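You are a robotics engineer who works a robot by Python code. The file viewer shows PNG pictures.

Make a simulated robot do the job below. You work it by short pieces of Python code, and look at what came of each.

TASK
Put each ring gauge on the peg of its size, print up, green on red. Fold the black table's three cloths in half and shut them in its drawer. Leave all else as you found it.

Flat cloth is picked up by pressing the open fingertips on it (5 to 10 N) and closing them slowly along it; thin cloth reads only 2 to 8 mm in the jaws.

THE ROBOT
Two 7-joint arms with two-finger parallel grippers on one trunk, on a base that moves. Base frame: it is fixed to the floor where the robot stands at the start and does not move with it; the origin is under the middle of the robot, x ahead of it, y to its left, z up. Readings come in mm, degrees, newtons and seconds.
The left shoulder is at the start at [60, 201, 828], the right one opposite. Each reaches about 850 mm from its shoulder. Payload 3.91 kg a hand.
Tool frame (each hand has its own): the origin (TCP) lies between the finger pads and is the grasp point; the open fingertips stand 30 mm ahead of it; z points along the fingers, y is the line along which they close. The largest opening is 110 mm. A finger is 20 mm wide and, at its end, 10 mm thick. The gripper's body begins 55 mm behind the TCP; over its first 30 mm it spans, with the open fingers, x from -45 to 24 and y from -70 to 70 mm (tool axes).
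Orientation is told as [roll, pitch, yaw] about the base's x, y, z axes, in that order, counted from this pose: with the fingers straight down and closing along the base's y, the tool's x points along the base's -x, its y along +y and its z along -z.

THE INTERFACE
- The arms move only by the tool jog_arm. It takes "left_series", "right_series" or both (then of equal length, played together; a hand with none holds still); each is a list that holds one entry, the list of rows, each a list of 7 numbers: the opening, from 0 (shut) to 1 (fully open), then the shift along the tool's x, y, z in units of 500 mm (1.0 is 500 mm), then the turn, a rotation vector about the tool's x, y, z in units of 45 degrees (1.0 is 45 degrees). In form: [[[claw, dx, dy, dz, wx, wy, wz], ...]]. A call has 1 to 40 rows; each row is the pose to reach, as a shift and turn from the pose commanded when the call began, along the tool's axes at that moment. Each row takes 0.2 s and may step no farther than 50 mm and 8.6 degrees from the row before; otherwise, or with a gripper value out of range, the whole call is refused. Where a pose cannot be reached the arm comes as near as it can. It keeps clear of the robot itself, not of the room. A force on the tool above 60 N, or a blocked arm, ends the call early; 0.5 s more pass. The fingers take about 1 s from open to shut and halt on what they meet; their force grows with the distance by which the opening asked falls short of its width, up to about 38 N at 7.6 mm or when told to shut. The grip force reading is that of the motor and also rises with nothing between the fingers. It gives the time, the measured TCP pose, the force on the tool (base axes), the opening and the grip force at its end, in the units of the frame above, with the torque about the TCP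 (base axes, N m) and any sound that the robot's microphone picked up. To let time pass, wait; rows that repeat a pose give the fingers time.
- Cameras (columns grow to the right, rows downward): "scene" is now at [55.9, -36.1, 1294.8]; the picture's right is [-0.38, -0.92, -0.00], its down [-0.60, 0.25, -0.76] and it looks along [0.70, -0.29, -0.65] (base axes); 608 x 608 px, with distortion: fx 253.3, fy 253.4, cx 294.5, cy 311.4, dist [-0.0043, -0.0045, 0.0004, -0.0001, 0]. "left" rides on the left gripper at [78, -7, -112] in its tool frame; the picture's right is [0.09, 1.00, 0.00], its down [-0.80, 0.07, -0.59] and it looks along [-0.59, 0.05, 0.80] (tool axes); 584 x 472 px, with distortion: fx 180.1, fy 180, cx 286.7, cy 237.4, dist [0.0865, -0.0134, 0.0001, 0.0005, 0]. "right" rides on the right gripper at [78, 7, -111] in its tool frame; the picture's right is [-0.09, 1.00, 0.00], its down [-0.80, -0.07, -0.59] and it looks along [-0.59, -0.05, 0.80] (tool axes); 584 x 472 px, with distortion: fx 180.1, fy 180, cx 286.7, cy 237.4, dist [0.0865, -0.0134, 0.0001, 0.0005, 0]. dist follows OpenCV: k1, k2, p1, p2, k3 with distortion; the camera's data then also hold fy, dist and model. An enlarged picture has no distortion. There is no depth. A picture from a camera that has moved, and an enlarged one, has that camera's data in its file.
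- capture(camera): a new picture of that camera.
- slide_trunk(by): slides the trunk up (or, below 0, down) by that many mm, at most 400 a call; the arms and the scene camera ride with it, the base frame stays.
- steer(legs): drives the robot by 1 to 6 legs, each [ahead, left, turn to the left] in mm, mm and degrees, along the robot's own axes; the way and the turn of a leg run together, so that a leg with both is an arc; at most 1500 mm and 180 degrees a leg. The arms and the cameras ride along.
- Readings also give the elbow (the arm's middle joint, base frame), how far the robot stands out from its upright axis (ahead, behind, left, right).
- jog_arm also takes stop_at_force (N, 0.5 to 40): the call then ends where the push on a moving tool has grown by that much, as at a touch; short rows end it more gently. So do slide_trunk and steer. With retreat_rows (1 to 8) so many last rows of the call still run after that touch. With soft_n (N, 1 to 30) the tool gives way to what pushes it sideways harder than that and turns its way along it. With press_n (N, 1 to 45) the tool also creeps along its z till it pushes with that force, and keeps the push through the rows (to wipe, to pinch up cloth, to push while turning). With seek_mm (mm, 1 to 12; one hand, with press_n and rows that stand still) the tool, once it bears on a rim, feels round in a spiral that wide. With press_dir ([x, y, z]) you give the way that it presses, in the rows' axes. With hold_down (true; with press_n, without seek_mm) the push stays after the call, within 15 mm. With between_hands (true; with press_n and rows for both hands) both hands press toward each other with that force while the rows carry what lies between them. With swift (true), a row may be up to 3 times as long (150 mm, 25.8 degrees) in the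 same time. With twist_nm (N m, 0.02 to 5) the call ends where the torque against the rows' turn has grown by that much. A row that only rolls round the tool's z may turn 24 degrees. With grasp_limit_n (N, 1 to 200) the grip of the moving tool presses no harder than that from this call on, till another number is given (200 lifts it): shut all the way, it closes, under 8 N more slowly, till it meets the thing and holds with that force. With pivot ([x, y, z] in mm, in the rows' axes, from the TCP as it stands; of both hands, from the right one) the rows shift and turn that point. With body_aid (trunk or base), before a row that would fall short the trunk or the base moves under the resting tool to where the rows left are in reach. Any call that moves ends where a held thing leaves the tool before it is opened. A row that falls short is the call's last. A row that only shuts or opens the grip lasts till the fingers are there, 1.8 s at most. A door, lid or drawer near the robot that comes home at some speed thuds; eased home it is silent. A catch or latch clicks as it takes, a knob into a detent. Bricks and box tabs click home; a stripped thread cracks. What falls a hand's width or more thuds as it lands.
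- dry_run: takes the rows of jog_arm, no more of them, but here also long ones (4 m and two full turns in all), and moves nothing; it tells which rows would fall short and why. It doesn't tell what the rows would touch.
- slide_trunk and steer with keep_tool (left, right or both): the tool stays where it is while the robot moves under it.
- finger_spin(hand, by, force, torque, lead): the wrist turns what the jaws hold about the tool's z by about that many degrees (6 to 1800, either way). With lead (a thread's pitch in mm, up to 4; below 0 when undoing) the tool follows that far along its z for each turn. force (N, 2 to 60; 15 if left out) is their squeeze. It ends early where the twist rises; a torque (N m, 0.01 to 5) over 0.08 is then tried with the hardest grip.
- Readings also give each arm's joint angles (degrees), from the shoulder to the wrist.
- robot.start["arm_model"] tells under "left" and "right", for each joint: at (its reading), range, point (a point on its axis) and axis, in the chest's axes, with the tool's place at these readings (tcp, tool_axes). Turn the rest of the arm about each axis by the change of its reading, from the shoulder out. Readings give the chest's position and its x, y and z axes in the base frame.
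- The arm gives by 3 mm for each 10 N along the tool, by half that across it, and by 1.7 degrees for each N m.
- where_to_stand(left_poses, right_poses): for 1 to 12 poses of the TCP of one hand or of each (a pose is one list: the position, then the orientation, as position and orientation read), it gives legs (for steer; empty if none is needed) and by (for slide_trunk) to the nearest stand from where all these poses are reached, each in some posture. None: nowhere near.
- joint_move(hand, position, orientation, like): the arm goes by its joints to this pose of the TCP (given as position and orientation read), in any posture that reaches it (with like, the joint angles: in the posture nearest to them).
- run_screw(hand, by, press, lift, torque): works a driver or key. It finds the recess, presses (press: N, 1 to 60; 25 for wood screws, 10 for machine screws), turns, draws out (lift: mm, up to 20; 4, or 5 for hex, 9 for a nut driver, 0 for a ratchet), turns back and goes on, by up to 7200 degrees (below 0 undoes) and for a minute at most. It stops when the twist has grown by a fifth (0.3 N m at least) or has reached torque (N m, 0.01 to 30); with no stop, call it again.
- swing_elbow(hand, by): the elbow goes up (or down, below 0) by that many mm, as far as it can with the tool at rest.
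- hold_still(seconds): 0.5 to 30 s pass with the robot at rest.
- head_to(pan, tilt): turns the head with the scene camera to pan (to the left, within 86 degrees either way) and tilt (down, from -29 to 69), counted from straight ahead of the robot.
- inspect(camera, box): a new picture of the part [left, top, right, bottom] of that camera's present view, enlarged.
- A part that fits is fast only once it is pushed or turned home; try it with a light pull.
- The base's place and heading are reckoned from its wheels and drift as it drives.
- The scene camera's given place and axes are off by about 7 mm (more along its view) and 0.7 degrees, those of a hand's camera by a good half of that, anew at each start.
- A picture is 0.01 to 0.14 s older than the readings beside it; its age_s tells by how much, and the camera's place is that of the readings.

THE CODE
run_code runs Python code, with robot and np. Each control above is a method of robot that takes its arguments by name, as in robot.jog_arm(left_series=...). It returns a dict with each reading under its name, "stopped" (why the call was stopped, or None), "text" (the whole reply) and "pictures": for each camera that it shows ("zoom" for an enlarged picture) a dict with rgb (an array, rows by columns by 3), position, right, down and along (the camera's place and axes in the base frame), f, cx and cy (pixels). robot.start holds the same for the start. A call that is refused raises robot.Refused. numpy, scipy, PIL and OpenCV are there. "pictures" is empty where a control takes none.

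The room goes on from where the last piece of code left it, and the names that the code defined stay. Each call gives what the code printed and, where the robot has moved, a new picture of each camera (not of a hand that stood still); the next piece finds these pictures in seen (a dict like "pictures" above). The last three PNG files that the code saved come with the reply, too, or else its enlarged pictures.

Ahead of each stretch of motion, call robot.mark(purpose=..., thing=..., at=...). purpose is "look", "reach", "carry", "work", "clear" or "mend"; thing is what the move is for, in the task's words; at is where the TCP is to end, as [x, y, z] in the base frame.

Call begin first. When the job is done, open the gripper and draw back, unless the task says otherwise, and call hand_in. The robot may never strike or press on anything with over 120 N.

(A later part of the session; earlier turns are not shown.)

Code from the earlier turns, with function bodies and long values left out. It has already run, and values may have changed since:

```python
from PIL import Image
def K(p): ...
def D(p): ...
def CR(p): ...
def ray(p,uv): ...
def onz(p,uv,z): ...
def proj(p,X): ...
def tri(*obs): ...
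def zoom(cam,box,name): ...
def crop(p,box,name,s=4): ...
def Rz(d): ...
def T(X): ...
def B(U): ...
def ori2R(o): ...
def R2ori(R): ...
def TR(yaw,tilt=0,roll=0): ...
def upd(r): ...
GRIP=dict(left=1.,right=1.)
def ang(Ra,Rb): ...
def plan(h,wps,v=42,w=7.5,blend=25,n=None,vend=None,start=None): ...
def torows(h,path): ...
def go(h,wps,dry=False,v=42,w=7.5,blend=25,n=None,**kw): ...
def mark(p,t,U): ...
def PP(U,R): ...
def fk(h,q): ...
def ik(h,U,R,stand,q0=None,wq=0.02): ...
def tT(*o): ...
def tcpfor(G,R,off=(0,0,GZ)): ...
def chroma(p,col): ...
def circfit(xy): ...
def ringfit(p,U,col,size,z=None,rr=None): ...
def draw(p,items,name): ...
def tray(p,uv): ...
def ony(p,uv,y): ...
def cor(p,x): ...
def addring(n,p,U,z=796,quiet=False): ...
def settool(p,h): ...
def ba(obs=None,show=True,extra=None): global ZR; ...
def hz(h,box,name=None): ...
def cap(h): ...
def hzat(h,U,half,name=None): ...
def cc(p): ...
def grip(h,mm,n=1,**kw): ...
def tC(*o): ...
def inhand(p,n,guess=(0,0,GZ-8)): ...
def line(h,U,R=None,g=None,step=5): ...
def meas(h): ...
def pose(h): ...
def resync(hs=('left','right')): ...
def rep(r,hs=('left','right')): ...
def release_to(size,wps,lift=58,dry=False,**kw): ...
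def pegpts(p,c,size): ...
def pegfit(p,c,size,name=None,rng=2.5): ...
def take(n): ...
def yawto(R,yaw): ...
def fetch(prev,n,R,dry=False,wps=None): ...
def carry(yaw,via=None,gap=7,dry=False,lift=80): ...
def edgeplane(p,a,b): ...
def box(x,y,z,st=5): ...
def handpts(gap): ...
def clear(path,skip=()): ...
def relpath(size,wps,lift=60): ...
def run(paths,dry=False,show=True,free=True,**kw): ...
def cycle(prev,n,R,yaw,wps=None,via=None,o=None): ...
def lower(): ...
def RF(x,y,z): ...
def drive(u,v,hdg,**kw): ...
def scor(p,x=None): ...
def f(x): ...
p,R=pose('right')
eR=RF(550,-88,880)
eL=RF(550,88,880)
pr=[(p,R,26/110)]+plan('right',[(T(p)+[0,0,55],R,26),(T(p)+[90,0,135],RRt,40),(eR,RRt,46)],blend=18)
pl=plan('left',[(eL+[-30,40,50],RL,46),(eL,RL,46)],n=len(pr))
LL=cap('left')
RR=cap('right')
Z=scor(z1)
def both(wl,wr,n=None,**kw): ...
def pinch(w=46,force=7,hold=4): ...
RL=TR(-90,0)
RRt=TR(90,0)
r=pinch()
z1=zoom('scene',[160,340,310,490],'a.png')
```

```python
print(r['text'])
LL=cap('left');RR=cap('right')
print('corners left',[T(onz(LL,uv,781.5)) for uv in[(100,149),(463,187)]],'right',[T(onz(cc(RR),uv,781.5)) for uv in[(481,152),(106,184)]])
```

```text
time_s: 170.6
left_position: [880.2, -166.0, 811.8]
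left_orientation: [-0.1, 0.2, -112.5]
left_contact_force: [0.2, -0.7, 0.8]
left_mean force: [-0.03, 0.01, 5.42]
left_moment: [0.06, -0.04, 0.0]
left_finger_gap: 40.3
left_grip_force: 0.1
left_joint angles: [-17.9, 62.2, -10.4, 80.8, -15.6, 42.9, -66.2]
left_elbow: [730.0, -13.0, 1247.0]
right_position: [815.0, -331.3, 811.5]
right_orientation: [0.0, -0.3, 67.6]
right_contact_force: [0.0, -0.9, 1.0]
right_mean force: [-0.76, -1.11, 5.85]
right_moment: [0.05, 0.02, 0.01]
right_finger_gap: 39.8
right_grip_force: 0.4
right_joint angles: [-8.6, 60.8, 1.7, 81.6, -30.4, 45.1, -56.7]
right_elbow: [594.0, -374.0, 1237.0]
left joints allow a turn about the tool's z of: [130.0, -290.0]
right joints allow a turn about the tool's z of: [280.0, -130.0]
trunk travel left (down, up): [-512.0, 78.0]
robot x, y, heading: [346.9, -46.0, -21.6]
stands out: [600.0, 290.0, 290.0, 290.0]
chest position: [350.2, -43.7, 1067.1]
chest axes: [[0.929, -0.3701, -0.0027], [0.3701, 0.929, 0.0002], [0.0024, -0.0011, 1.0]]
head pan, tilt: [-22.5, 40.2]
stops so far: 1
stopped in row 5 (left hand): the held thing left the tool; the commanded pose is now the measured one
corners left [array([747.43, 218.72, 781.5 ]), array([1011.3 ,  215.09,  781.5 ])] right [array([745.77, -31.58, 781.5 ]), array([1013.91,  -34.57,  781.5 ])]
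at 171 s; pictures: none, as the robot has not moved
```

```python
r=pinch(w=40,force=8,hold=4);print([l for l in r['text'].split('\n') if 'mean' in l])
z1=zoom('scene',[160,340,310,490],'a.png');la=hz('left',[130,100,440,290],'b.png');ra=hz('right',[130,100,450,290],'c.png')
```

```text
t 185.8 stopped None chest z 1067.4
  left [879.4 181.8 811.4] o [  0.3   0.4 -90.2] F [-0.8 -0.4  7.4] gap 2.3 gf 14.3 elb [ 681.  266. 1246.] q [-17.9, 62.5, -10.4, 80.5, -16.0, 42.9, -65.9]
  right [880.1   3.2 811.1] o [-0.1 -0.1 89.8] F [ 1.3 -0.8  8.5] gap 2.5 gf 6.7 elb [ 692. -118. 1236.] q [-8.6, 61.1, 1.7, 81.1, -30.4, 45.2, -56.7]
  err left [ 0.56 -0.39 -0.49] 0.32
  err right [ 1.28  0.49 -0.36] 0.17
['left_mean force: [-0.56, 0.13, 8.03]', 'right_mean force: [0.05, -0.75, 7.99]']
at 186 s; pictures: scene, right, left, a.png, b.png, c.png
```

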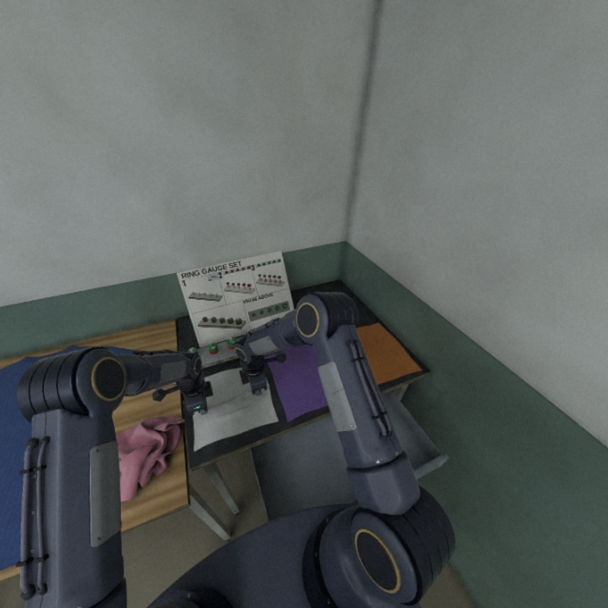

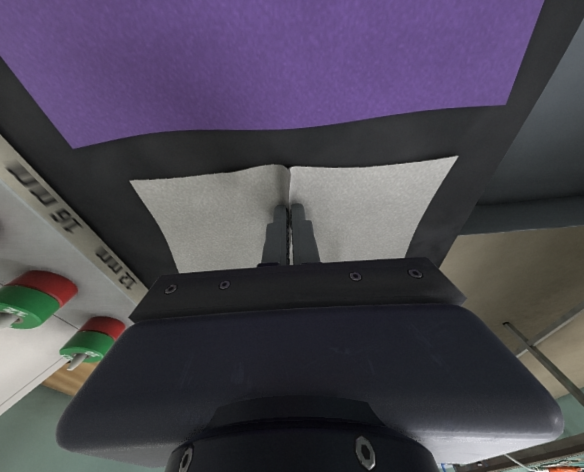

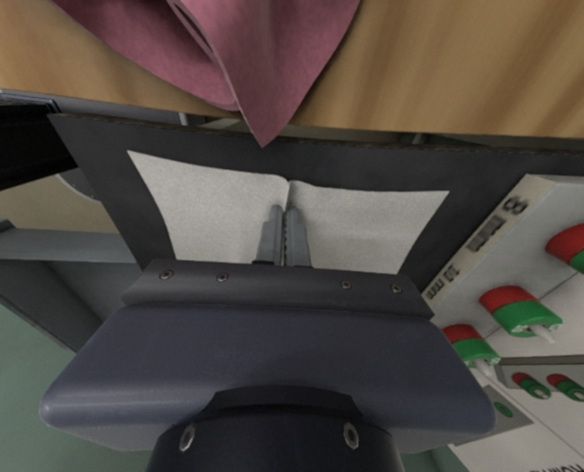

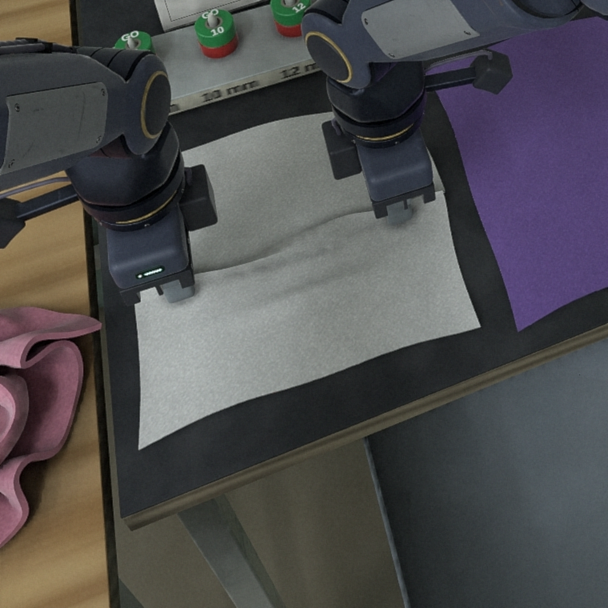

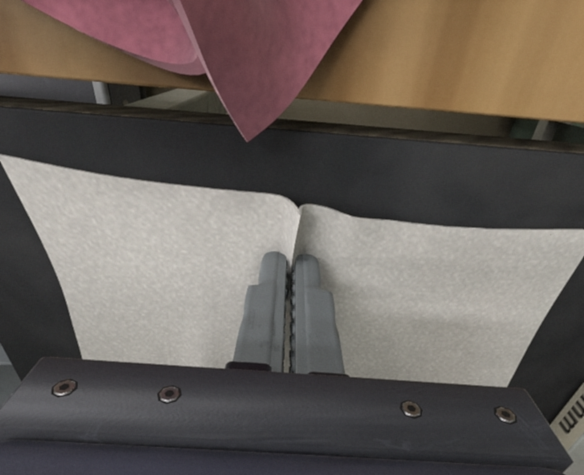

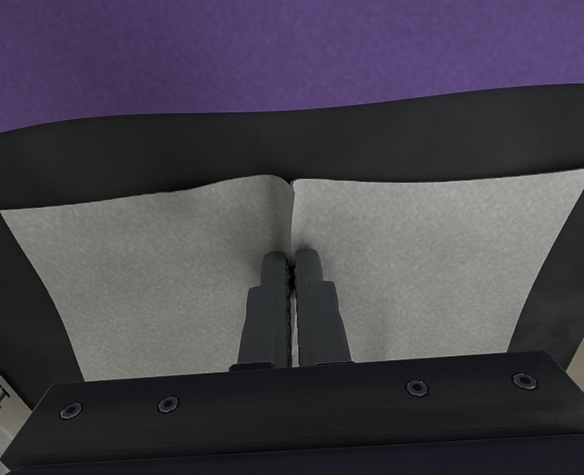

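```python
LL=cap('left');RR=cap('right')
print('corners left',[T(onz(LL,uv,781.5)) for uv in[(127,151),(450,191)]],'right',[T(onz(cc(RR),uv,781.5)) for uv in[(459,155),(130,180)]])
mark('work','white cloth',(879,3,950))
a=T(pose('left')[0]);b=T(pose('right')[0])
r=run(both([([879,a[1],950],RL,None)],[([879,b[1],950],RRt,None)],v=16))
z1=zoom('scene',[160,320,310,470],'a.png');la=hz('left',[170,90,410,290],'b.png');ra=hz('right',[170,90,410,290],'c.png')
```

```text
corners left [array([765.38, 219.77, 781.5 ]), array([1004.76,  210.93,  781.5 ])] right [array([760.42, -30.82, 781.5 ]), array([996.35, -36.28, 781.5 ])]
t 188.3 stopped None chest z 1067.4
  left [879.2 182.3 947. ] o [  0.1  -0.1 -89.8] F [ 0.4 -0.4  0. ] gap 2.3 gf 14.9 elb [ 628.  289. 1312.] q [-21.6, 47.9, -8.4, 79.5, -15.1, 59.3, -66.3]
  right [878.1   2.7 946.9] o [ 0.2 -0.1 89.9] F [ 0.3 -0.7 -0.2] gap 2.5 gf 5.2 elb [ 641. -137. 1302.] q [-11.7, 46.7, 5.4, 80.4, -26.4, 61.4, -59.1]
  err left [ 0.21  0.49 -3.01] 0.29
  err right [-0.89 -0.48 -3.1 ] 0.27
at 190 s; pictures: scene, right, left, a.png, b.png, c.png
```

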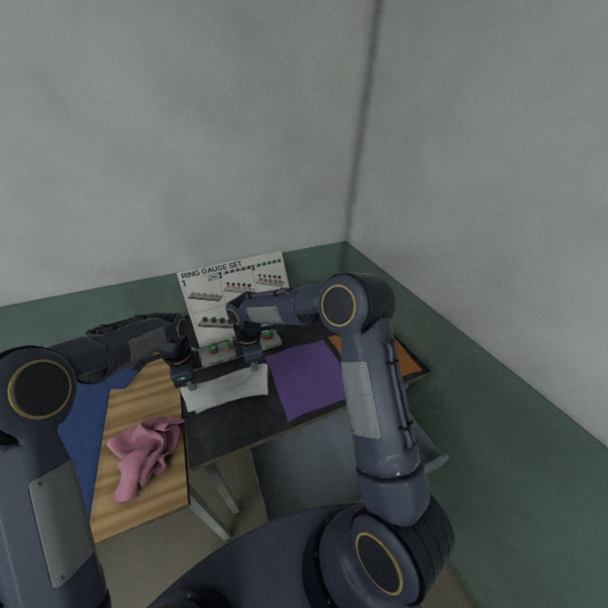

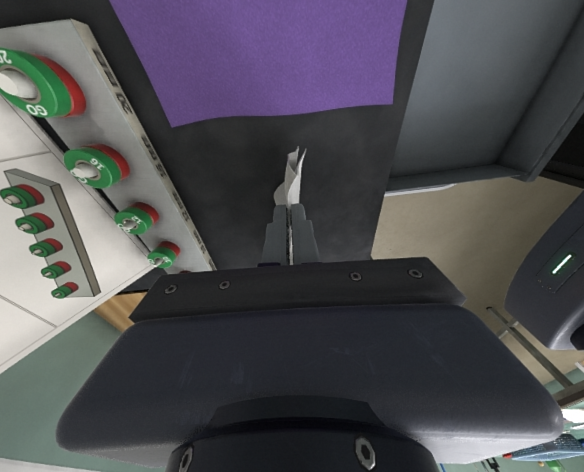

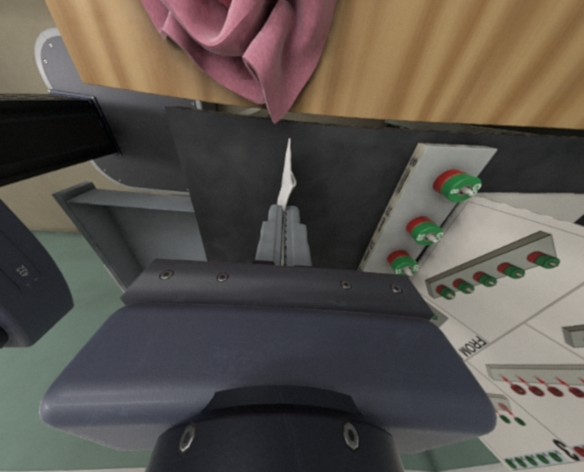

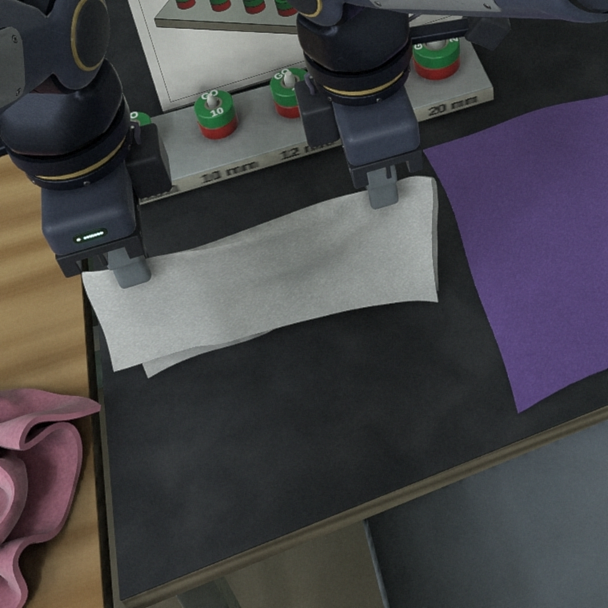

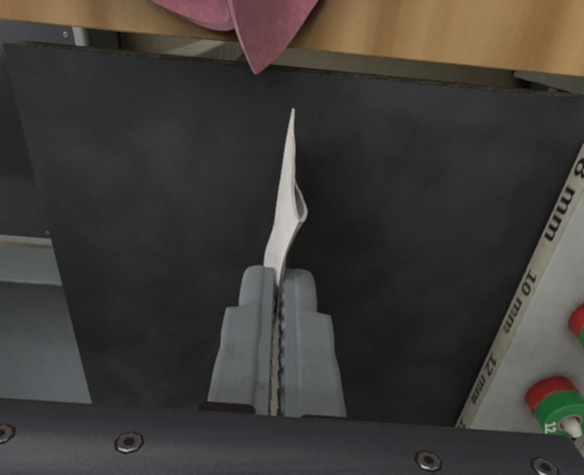

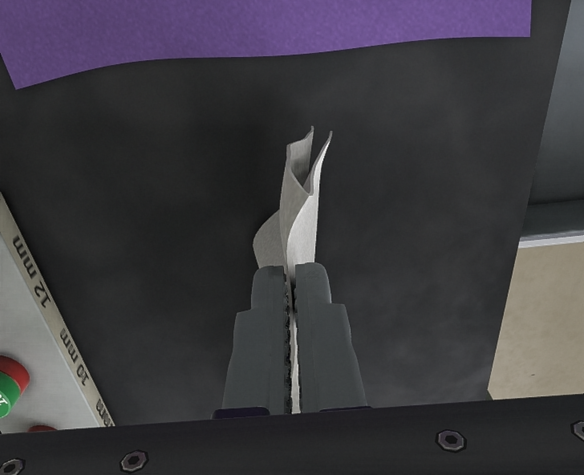

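```python
mark('carry','white cloth',(585,-152,728))
r=drive(168,-64,0.6)
LL=cap('left');RR=cap('right')
z1=zoom('scene',[150,320,370,540],'a.png');la=hz('left',[130,60,450,290],'b.png');ra=hz('right',[130,60,450,290],'c.png')
```

```text
t 192.0 stopped None chest z 1067.4
  left [709.2  27.4 946.8] o [  0.1  -0.1 -89.6] F [ 0.1 -0.6  0.1] gap 2.3 gf 14.7 elb [ 459.  134. 1312.] q [-21.6, 47.9, -8.4, 79.5, -15.2, 59.3, -66.3]
  right [ 708.6 -152.1  946.8] o [ 0.2 -0.1 90. ] F [-0.  -0.4 -0.4] gap 2.5 gf 5.2 elb [ 472. -293. 1302.] q [-11.7, 46.7, 5.4, 80.4, -26.4, 61.4, -59.1]
base [169.08 -60.43   0.  ] 0.8999999999999986 [600.0, 290.0, 290.0, 300.0]
at 194 s; pictures: scene, right, left, a.png, b.png, c.png
```

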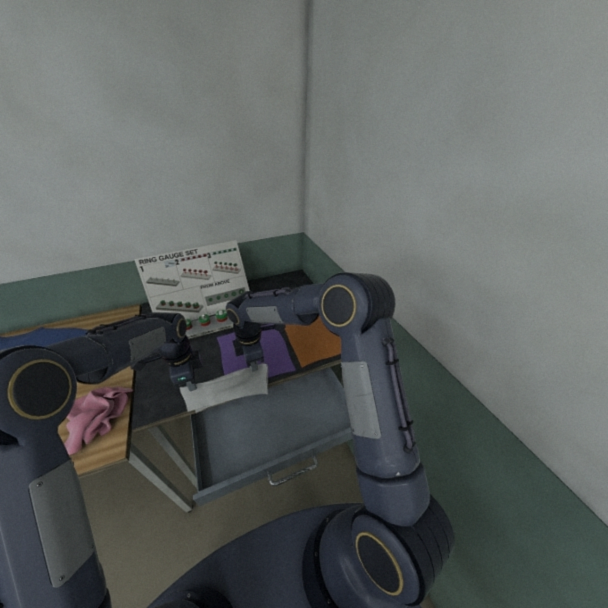

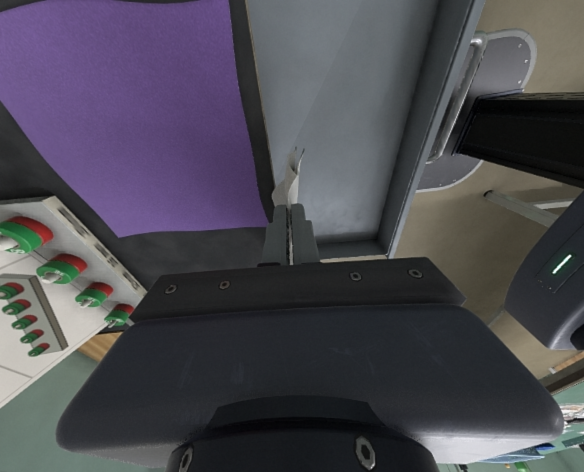

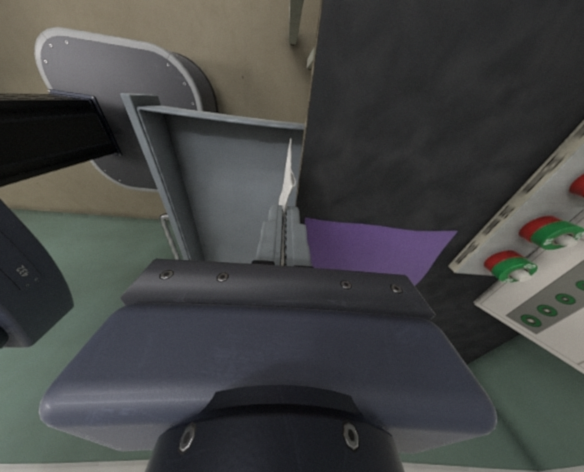

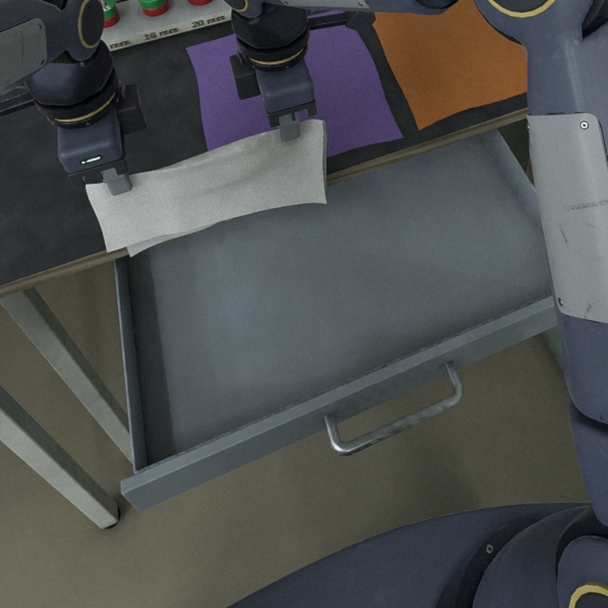

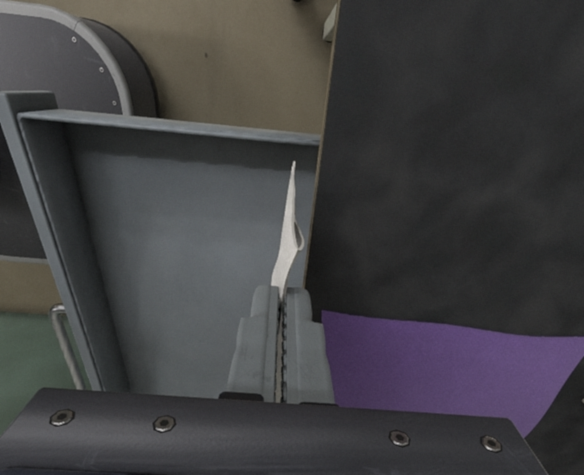

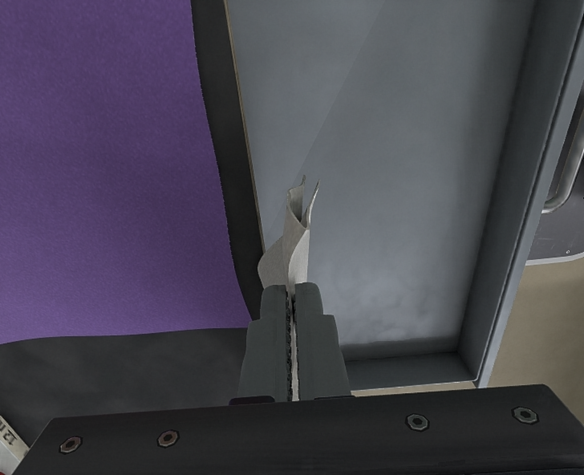

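```python
Z=scor(z1);ra_=cc(ra)
print('floor corner',tT((la,(65,123)),(ra_,(459,353))),'top inner corner',tT((la,(20,118)),(ra_,(478,380)),(Z,(137,471))))
for z in (685,690,695): print(z,T(onz(la,(65,123),z)),T(onz(ra_,(459,353),z)))
print('table edge',[T(onz(la,uv,780.5)) for uv in[(338,10),(310,280)]],[T(onz(ra_,uv,780.5)) for uv in[(224,0),(260,240)]])
print('left wall',[T(onz(la,uv,745)) for uv in[(30,119),(310,143)]])
print('cloth low corners',tT((Z,(108,252)),(la,(294,161))),tT((Z,(327,203)),(ra_,(318,183))))
print('purple near corners',T(onz(la,(322,311),781.5)),T(onz(Z,(403,138),781.5)))
```

```text
floor corner (array([507.69,  63.45, 699.41]), array([3.28, 3.28])) top inner corner (array([502.11,  68.72, 747.32]), array([1.79, 2.11, 0.49]))
685 [503.79  62.06 685.  ] [495.84  76.54 685.  ]
690 [506.43  62.64 690.  ] [498.65  72.4  690.  ]
695 [509.08  63.22 695.  ] [501.46  68.27 695.  ]
table edge [array([726.72, 144.81, 780.5 ]), array([733.58, -24.76, 780.5 ])] [array([ 734.5 , -274.07,  780.5 ]), array([ 733.01, -135.4 ,  780.5 ])]
left wall [array([509.97,  69.09, 745.  ]), array([722.02,  73.74, 745.  ])]
cloth low corners (array([708.85,  69.12, 804.83]), array([0.44, 0.44])) (array([ 685.64, -177.77,  796.51]), array([1.11, 1.11]))
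purple near corners [748.6  -53.88 781.5 ] [ 751.65 -302.72  781.5 ]
at 194 s; pictures: none, as the robot has not moved
```

```python
def laypath(u0,dv,zf,L=120,RLx=None,RRx=None,v=15):
    out={}
    for h,R in(('left',RLx if RLx is not None else RL),('right',RRx if RRx is not None else RRt)):
        vv=T(pose(h)[0])[1]+dv;zt=zf+30
        out[h]=[([u0,vv,zt+L+12],R,None),([u0-20,vv,zt+L-12],R,None),([u0-128,vv,zt+14],R,None),([u0-140,vv,zt+5],R,None)]
    return both(out['left'],out['right'],v=v,blend=10)
P=laypath(709,-12,697);r=run(P,dry=True)
if 'every row' in r['text']: r=run(P)
z1=zoom('scene',[170,380,330,540],'a.png');la=hz('left',[130,60,450,290],'b.png');ra=hz('right',[100,60,450,290],'c.png')
```

```text
every row is in reach
t 198.4 stopped None chest z 1067.4
  left [568.3  15.8 732.4] o [ -0.   -0.1 -90.1] F [ 0.2 -1.3  0.3] gap 2.3 gf 14.4 elb [ 505.   63. 1241.] q [-25.9, 66.4, -15.4, 107.7, -20.1, 14.2, -52.3]
  right [ 569.3 -164.2  732. ] o [-0.1  0.1 90. ] F [ 0.4 -0.1  0.4] gap 2.5 gf 5.6 elb [ 519. -222. 1241.] q [-18.1, 63.7, -12.1, 109.8, -38.7, 14.1, -38.8]
  err left [-0.74  0.33  0.43] 0.18
  err right [ 0.3  -0.04 -0.01] 0.16
at 198 s; pictures: scene, right, left, a.png, b.png, c.png
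```

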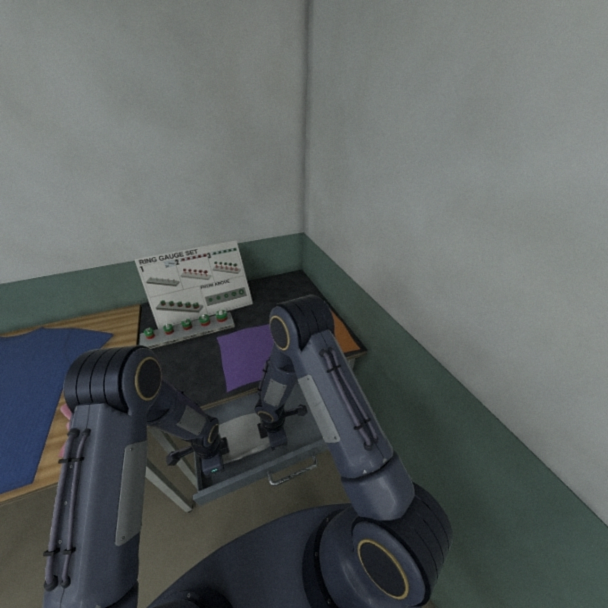

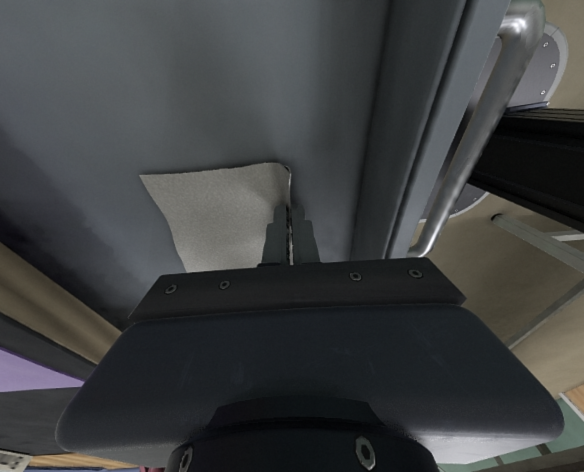

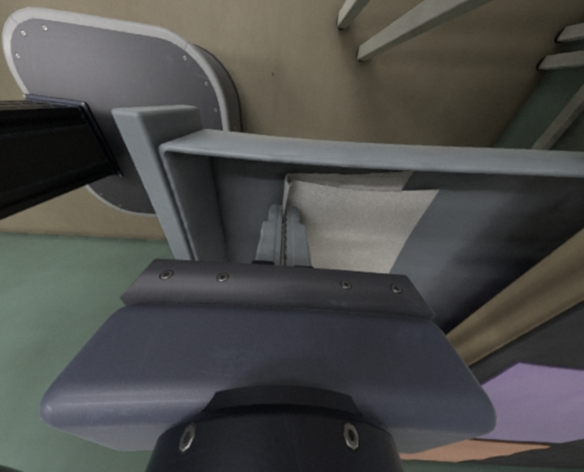

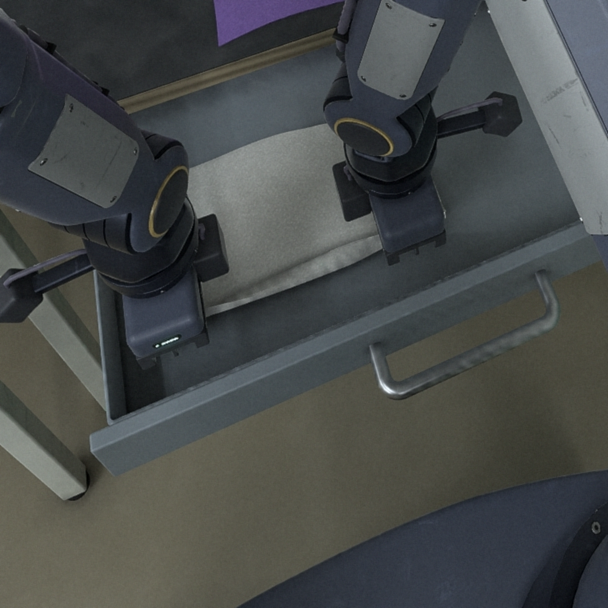

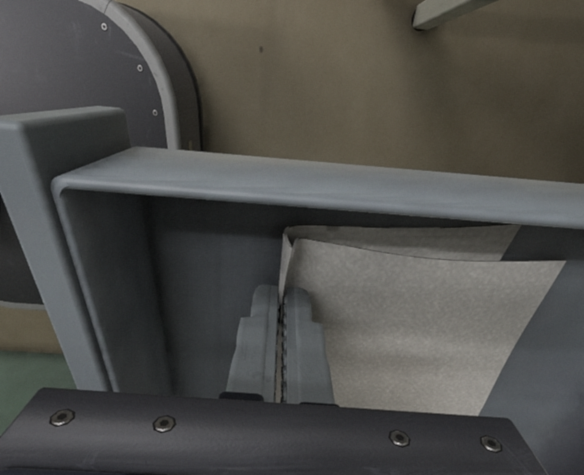

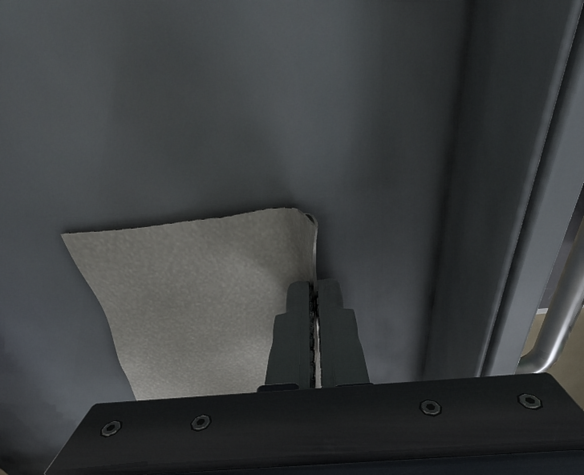

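```python
def letgo(ends,w=46):
    P={}
    for h in('left','right'):
        p,R=pose(h);GRIP[h]=26/110;U=T(p)
        P[h]=([(U+[-8,0,14],R,26),(U+[-14,0,45],R,30),(U+[10,0,110],R,w)]+ends[h])
    Q=both(P['left'],P['right'],v=32,blend=10)
    return {h:[(*pose(h),26/110)]+Q[h] for h in Q}
mark('clear','white cloth',RF(545,-90,880))
P=letgo({'left':[(RF(545,90,880),RL,46)],'right':[(RF(545,-90,880),RRt,46)]})
r=run(P)
z1=zoom('scene',[180,380,310,510],'a.png');la=hz('left',[130,60,350,240],'b.png');ra=hz('right',[230,80,430,250],'c.png')
```

```text
t 201.6 stopped None chest z 1067.7
  left [712.6  38.  879.9] o [ -0.1  -0.1 -90.1] F [ 0.4 -0.4  0.3] gap 46.4 gf 0.2 elb [ 485.  130. 1284.] q [-18.3, 54.1, -9.2, 81.0, -15.6, 50.9, -67.8]
  right [ 715.5 -141.5  879.8] o [-0.  0. 90.] F [-0.1 -0.9 -0.2] gap 46.4 gf 0.0 elb [ 501. -275. 1271.] q [-11.5, 54.5, 3.1, 80.0, -27.8, 53.5, -57.6]
  err left [-0.02 -0.23 -0.13] 0.22
  err right [-0.03  0.21 -0.15] 0.05
at 202 s; pictures: scene, right, left, a.png, b.png, c.png
```

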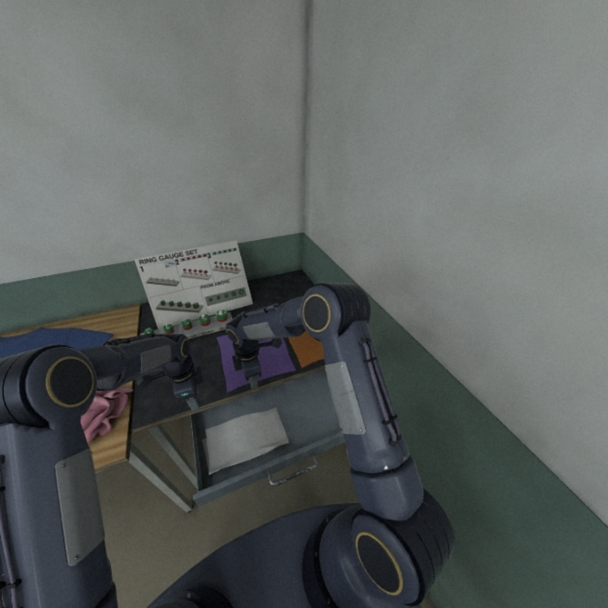

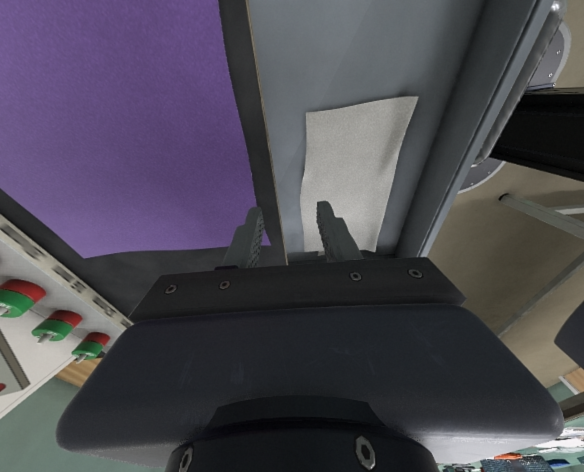

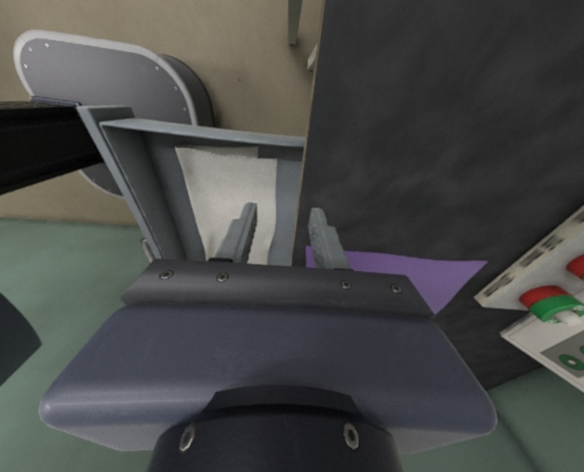

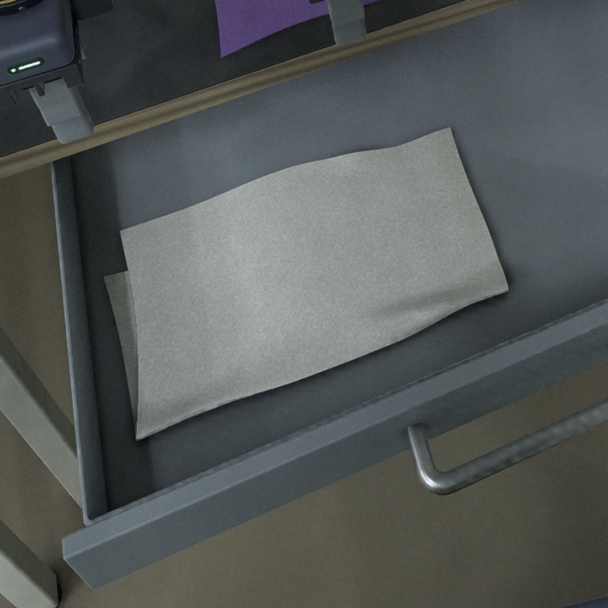

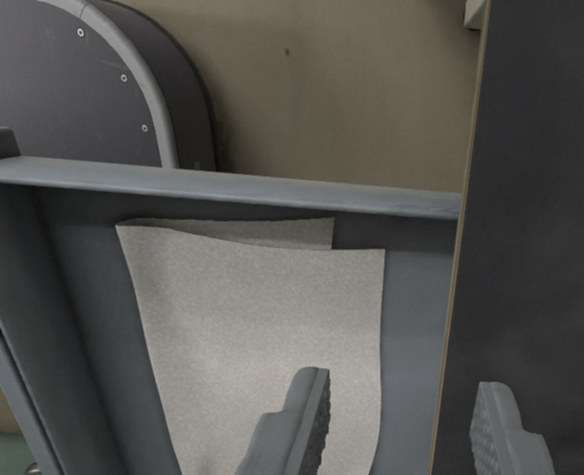

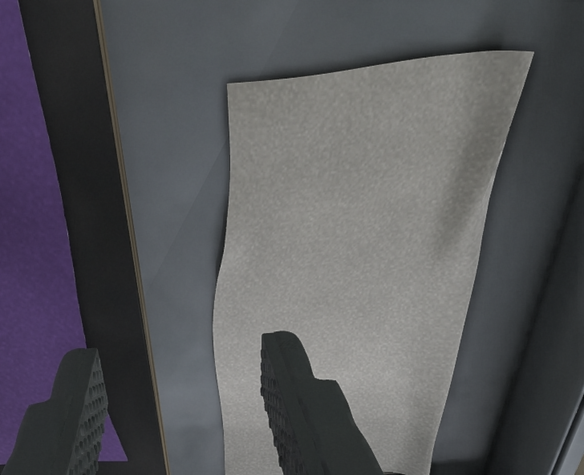

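```python
Z=scor(z1)
for n,a,b in[('fold left',(137,440),(116,225)),('bottom corner',(104,276),(333,217)),('top corner',(121,231),(385,250))]: print(n,tT((Z,a),(la,b)),T(onz(la,b,697)))
for n,a,b in[('fold right',(509,291),(534,52)),('right corner',(451,127),(228,84))]: print(n,tT((Z,a),(cc(ra),b)),T(onz(cc(ra),b,697)))
im=np.clip(ra['rgb'].astype(float)*1.8,0,255).astype(np.uint8);Image.fromarray(im).save('a.png')
q=hz('right',[290,85,360,140],'b.png')
```

```text
fold left (array([552.09,  46.37, 702.74]), array([0.19, 0.19])) [549.12  44.81 697.  ]
bottom corner (array([666.98,  58.29, 694.59]), array([0.46, 0.46])) [667.08  59.16 697.  ]
top corner (array([695.96,  43.8 , 693.41]), array([0.19, 0.19])) [695.97  44.83 697.  ]
fold right (array([ 552.91, -202.92,  703.08]), array([0.26, 0.26])) [ 549.51 -202.81  697.  ]
right corner (array([ 686.47, -203.31,  695.5 ]), array([0.03, 0.03])) [ 686.6  -203.36  697.  ]
at 202 s; pictures: a.png, b.png
```

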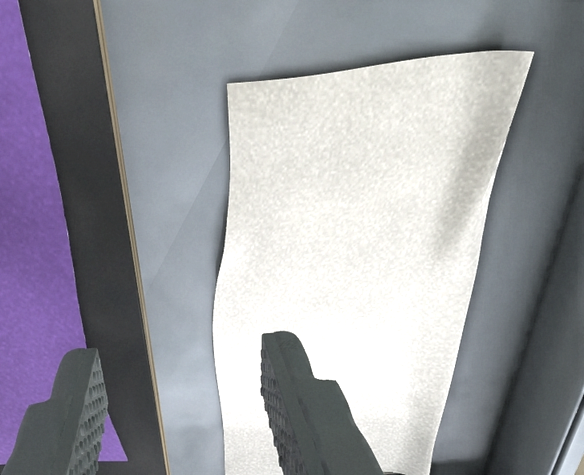

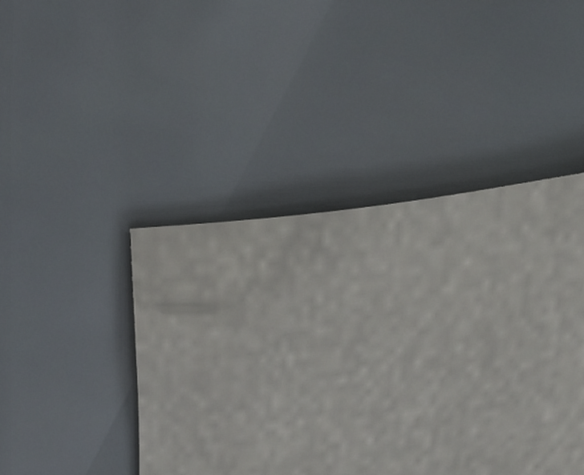

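```python
mark('mend','white cloth',(565,17,727))
r=go('left',[((600,14,775),RL,8),((590,12,731),RL,8)],v=32,blend=15)
p,R=pose('left');U=T(p)
path=[(p,R,GRIP['left'])]*4+[(B(U+np.array([-25,5,0])*t),Rz(4.5*t)@R,GRIP['left']) for t in np.linspace(0,1,10)[1:]]
r=run({'left':path},press_n=2.5);print([l for l in r['text'].split('\n') if 'mean' in l])
la=hz('left',[220,130,500,290],'b.png');ra=hz('right',[230,80,430,250],'c.png');z1=zoom('scene',[180,380,310,510],'a.png')
```

```text
t 203.6 stopped None chest z 1067.7
  left [590.2  12.1 731.3] o [ -0.    0.3 -90.1] F [ 0.3 -0.2  0.3] gap 7.4 gf 0.1 elb [ 510.   65. 1235.] q [-24.7, 67.4, -14.6, 102.9, -19.4, 18.0, -53.8]
  err left [0.23 0.08 0.28] 0.33
t 206.6 stopped None chest z 1067.7
  left [565.   17.2 722.8] o [ -0.1   0.2 -85.3] F [ 0.6 -0.3  1.4] gap 7.4 gf 0.1 elb [ 508.   55. 1234.] q [-26.6, 68.3, -16.6, 107.6, -17.4, 12.6, -49.5]
  err left [-0.15  0.21 -8.35] 0.28
[]
at 207 s; pictures: scene, left, b.png, c.png, a.png
```

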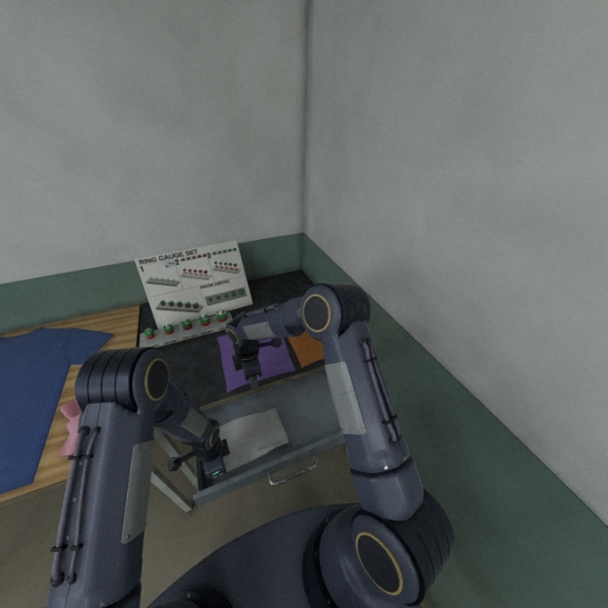

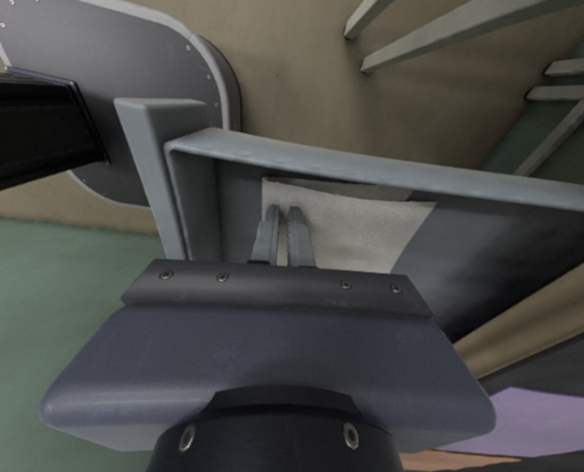

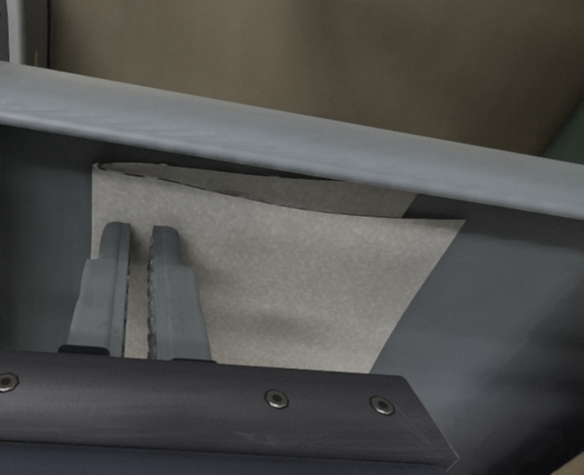

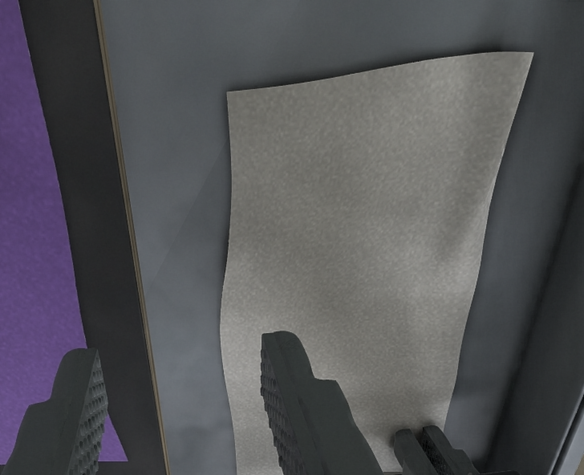

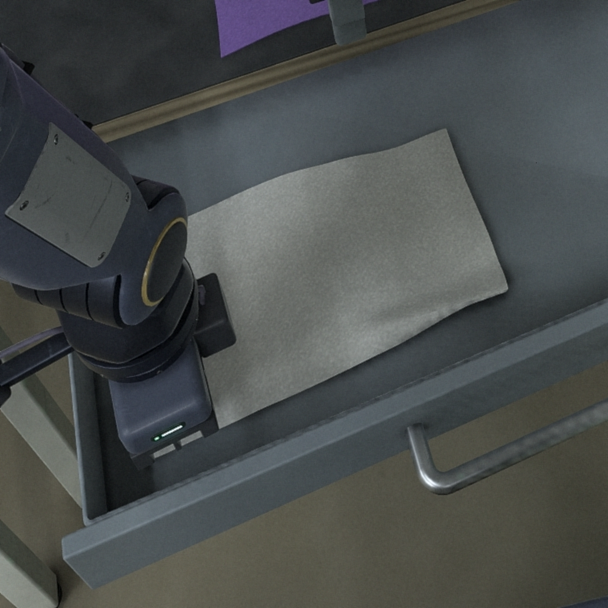

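```python
for n,uv,z in[('top corner',(466,220),693),('bottom edge',(416,194),692),('bottom edge2',(403,216),692),('fold',(92,165),696)]: print(n,T(onz(la,uv,z)))
print('right corner',T(onz(cc(ra),(227,92),694)))
```

```text
top corner [683.39  47.58 693.  ]
bottom edge [659.41  53.6  692.  ]
bottom edge2 [659.46  44.63 692.  ]
fold [540.14  45.16 696.  ]
right corner [ 686.95 -200.44  694.  ]
at 207 s; pictures: none, as the robot has not moved
```

```python
p,R=pose('left');U=T(p)
path=[(B(U+np.array([-18,5,0])*t),Rz(3*t)@R,GRIP['left']) for t in np.linspace(0,1,5)[1:]]
r=run({'left':path},press_n=1.5)
la=hz('left',[220,130,500,290],'b.png');ra=hz('right',[230,80,430,250],'c.png');z1=zoom('scene',[180,380,310,510],'a.png')
```

```text
t 207.8 stopped None chest z 1067.7
  left [547.   21.7 722.7] o [  0.3   0.1 -82.2] F [ 0.9 -0.2  1.9] gap 7.4 gf 0.1 elb [ 503.   47. 1237.] q [-28.2, 68.1, -17.9, 111.5, -16.0, 8.8, -46.8]
  err left [ 0.03 -0.5  -0.05] 0.35
at 208 s; pictures: scene, left, b.png, c.png, a.png
```

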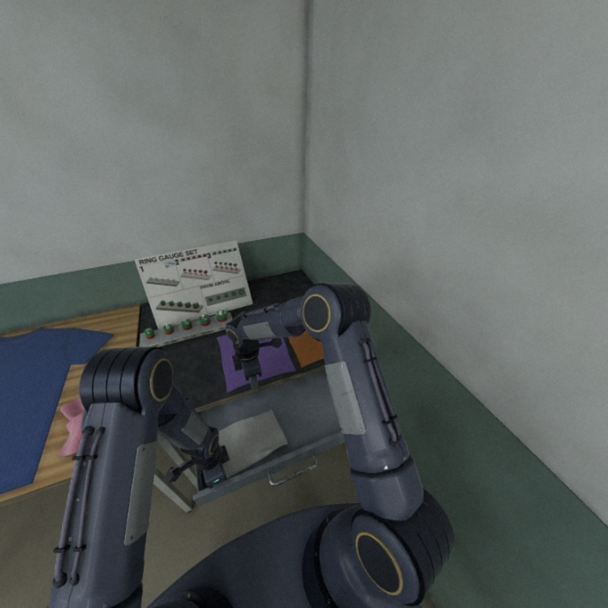

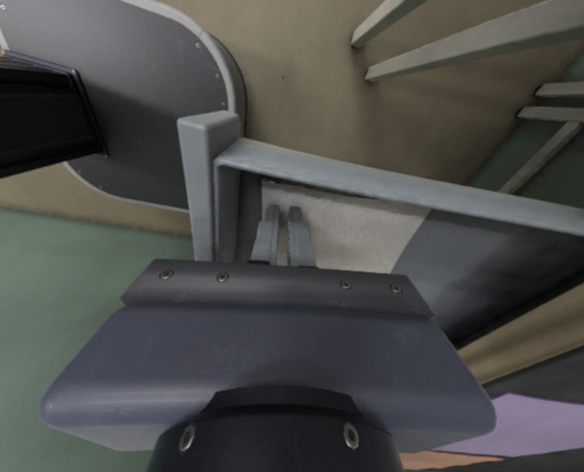

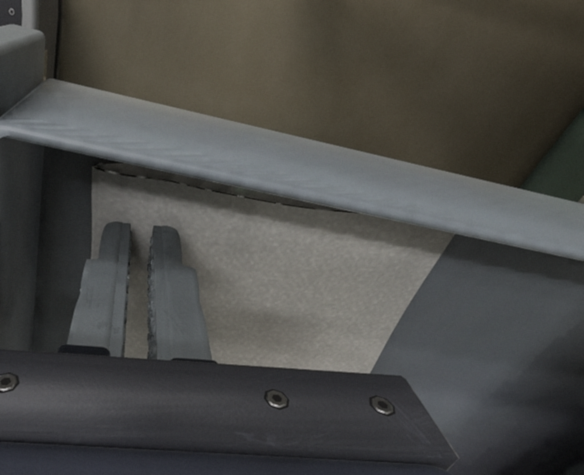

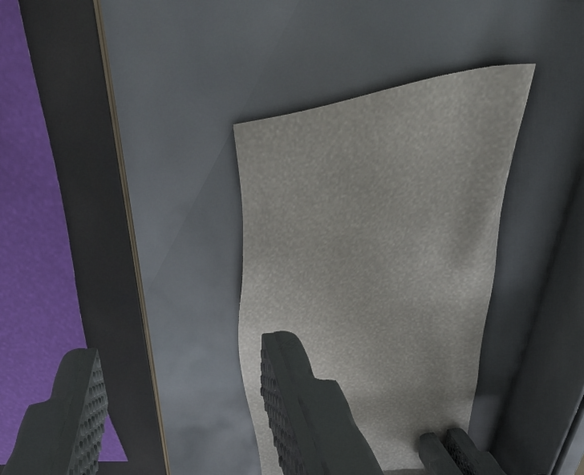

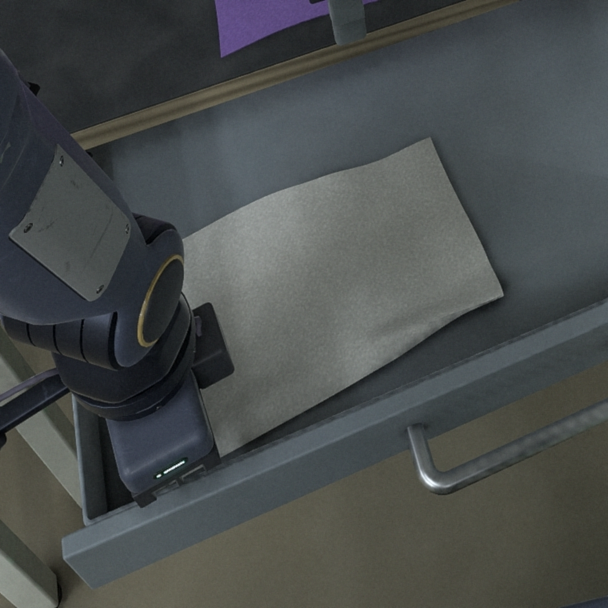

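```python
p,R=pose('left');U=T(p)
r=go('left',[(U+[3,0,45],R,10),((620,25,840),RL,30)],v=32,blend=15)
z1=zoom('scene',[180,380,310,510],'a.png');la=hz('left',[190,70,430,270],'b.png');ra=hz('right',[230,80,430,250],'c.png')
```

```text
t 209.7 stopped None chest z 1067.7
  left [620.8  25.6 839.2] o [ -0.2  -0.2 -90.1] F [ 0.1 -0.1  0.3] gap 28.3 gf 0.0 elb [ 467.  118. 1303.] q [-23.1, 51.1, -10.9, 102.0, -18.8, 34.6, -58.8]
  err left [ 0.84  0.59 -0.81] 0.34
at 210 s; pictures: scene, left, a.png, b.png, c.png
```

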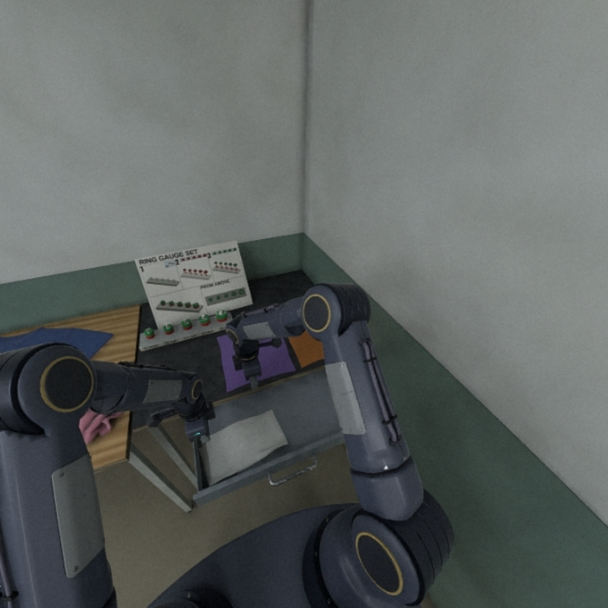

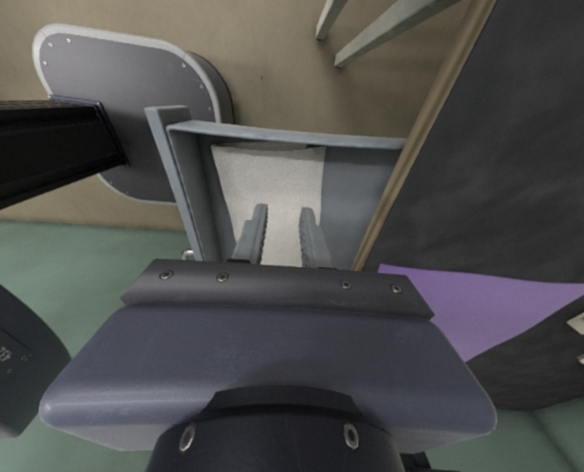

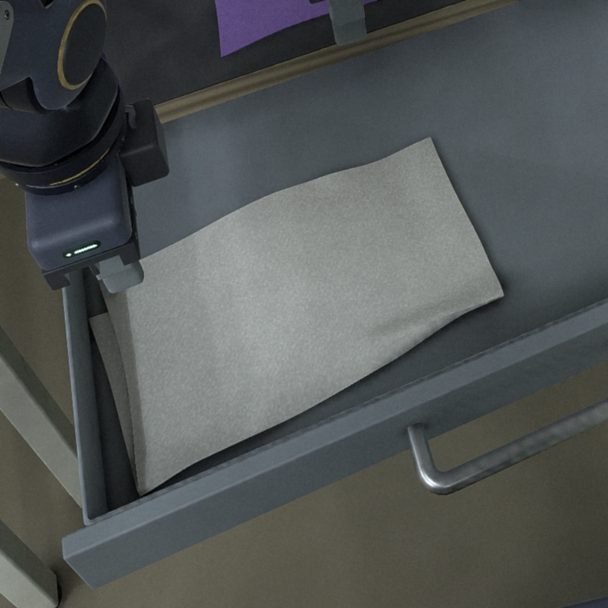

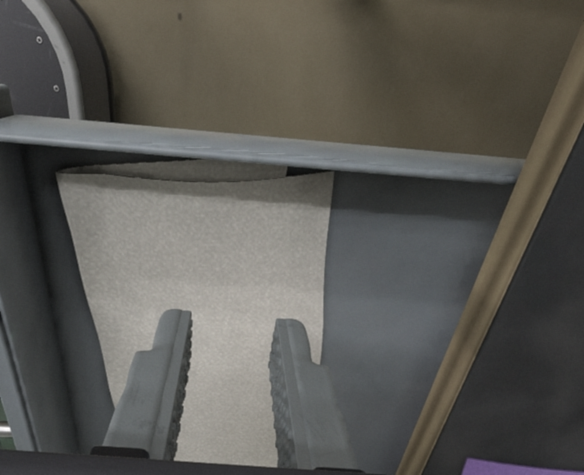

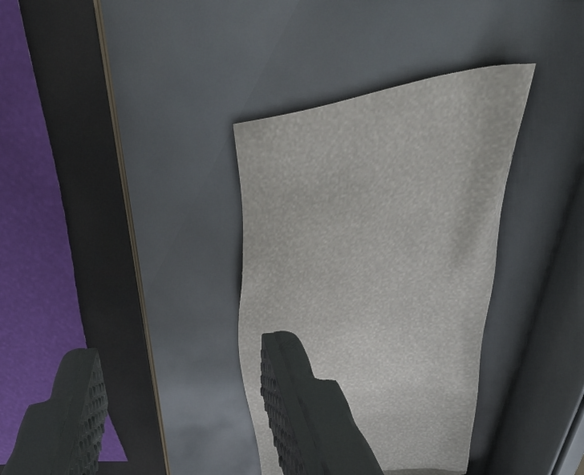

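```python
Z=scor(z1)
print('bottom corner',T(onz(Z,(89,318),693)),'top corner',T(onz(la,(334,171),693)),'bottom edge',T(onz(la,(287,170),692)),'fold',tT((Z,(138,496)),(la,(56,173))))
print('right corner',T(onz(cc(ra),(234,124),694)),'fold right',tT((Z,(504,296)),(cc(ra),(536,64))))
print('free edge',[T(onz(Z,uv,694))[:2].round() for uv in[(150,255),(215,220),(270,195),(330,175),(380,160),(430,138)]])
print('fold edge',[T(onz(Z,uv,700))[:2].round() for uv in[(185,467),(250,440),(320,405),(400,360),(460,318)]])
```

```text
bottom corner [642.85  70.41 693.  ] top corner [665.61  61.39 693.  ] bottom edge [641.24  59.51 692.  ] fold (array([522.58,  49.42, 699.08]), array([0.71, 0.71]))
right corner [ 683.91 -186.97  694.  ] fold right (array([ 550.83, -198.6 ,  703.42]), array([0.28, 0.28]))
free edge [array([671.,  26.]), array([680., -21.]), array([684., -62.]), array([ 683., -107.]), array([ 681., -145.]), array([ 684., -186.])]
fold edge [array([527.,  21.]), array([528., -20.]), array([531., -65.]), array([ 539., -121.]), array([ 549., -166.])]
at 210 s; pictures: none, as the robot has not moved
```

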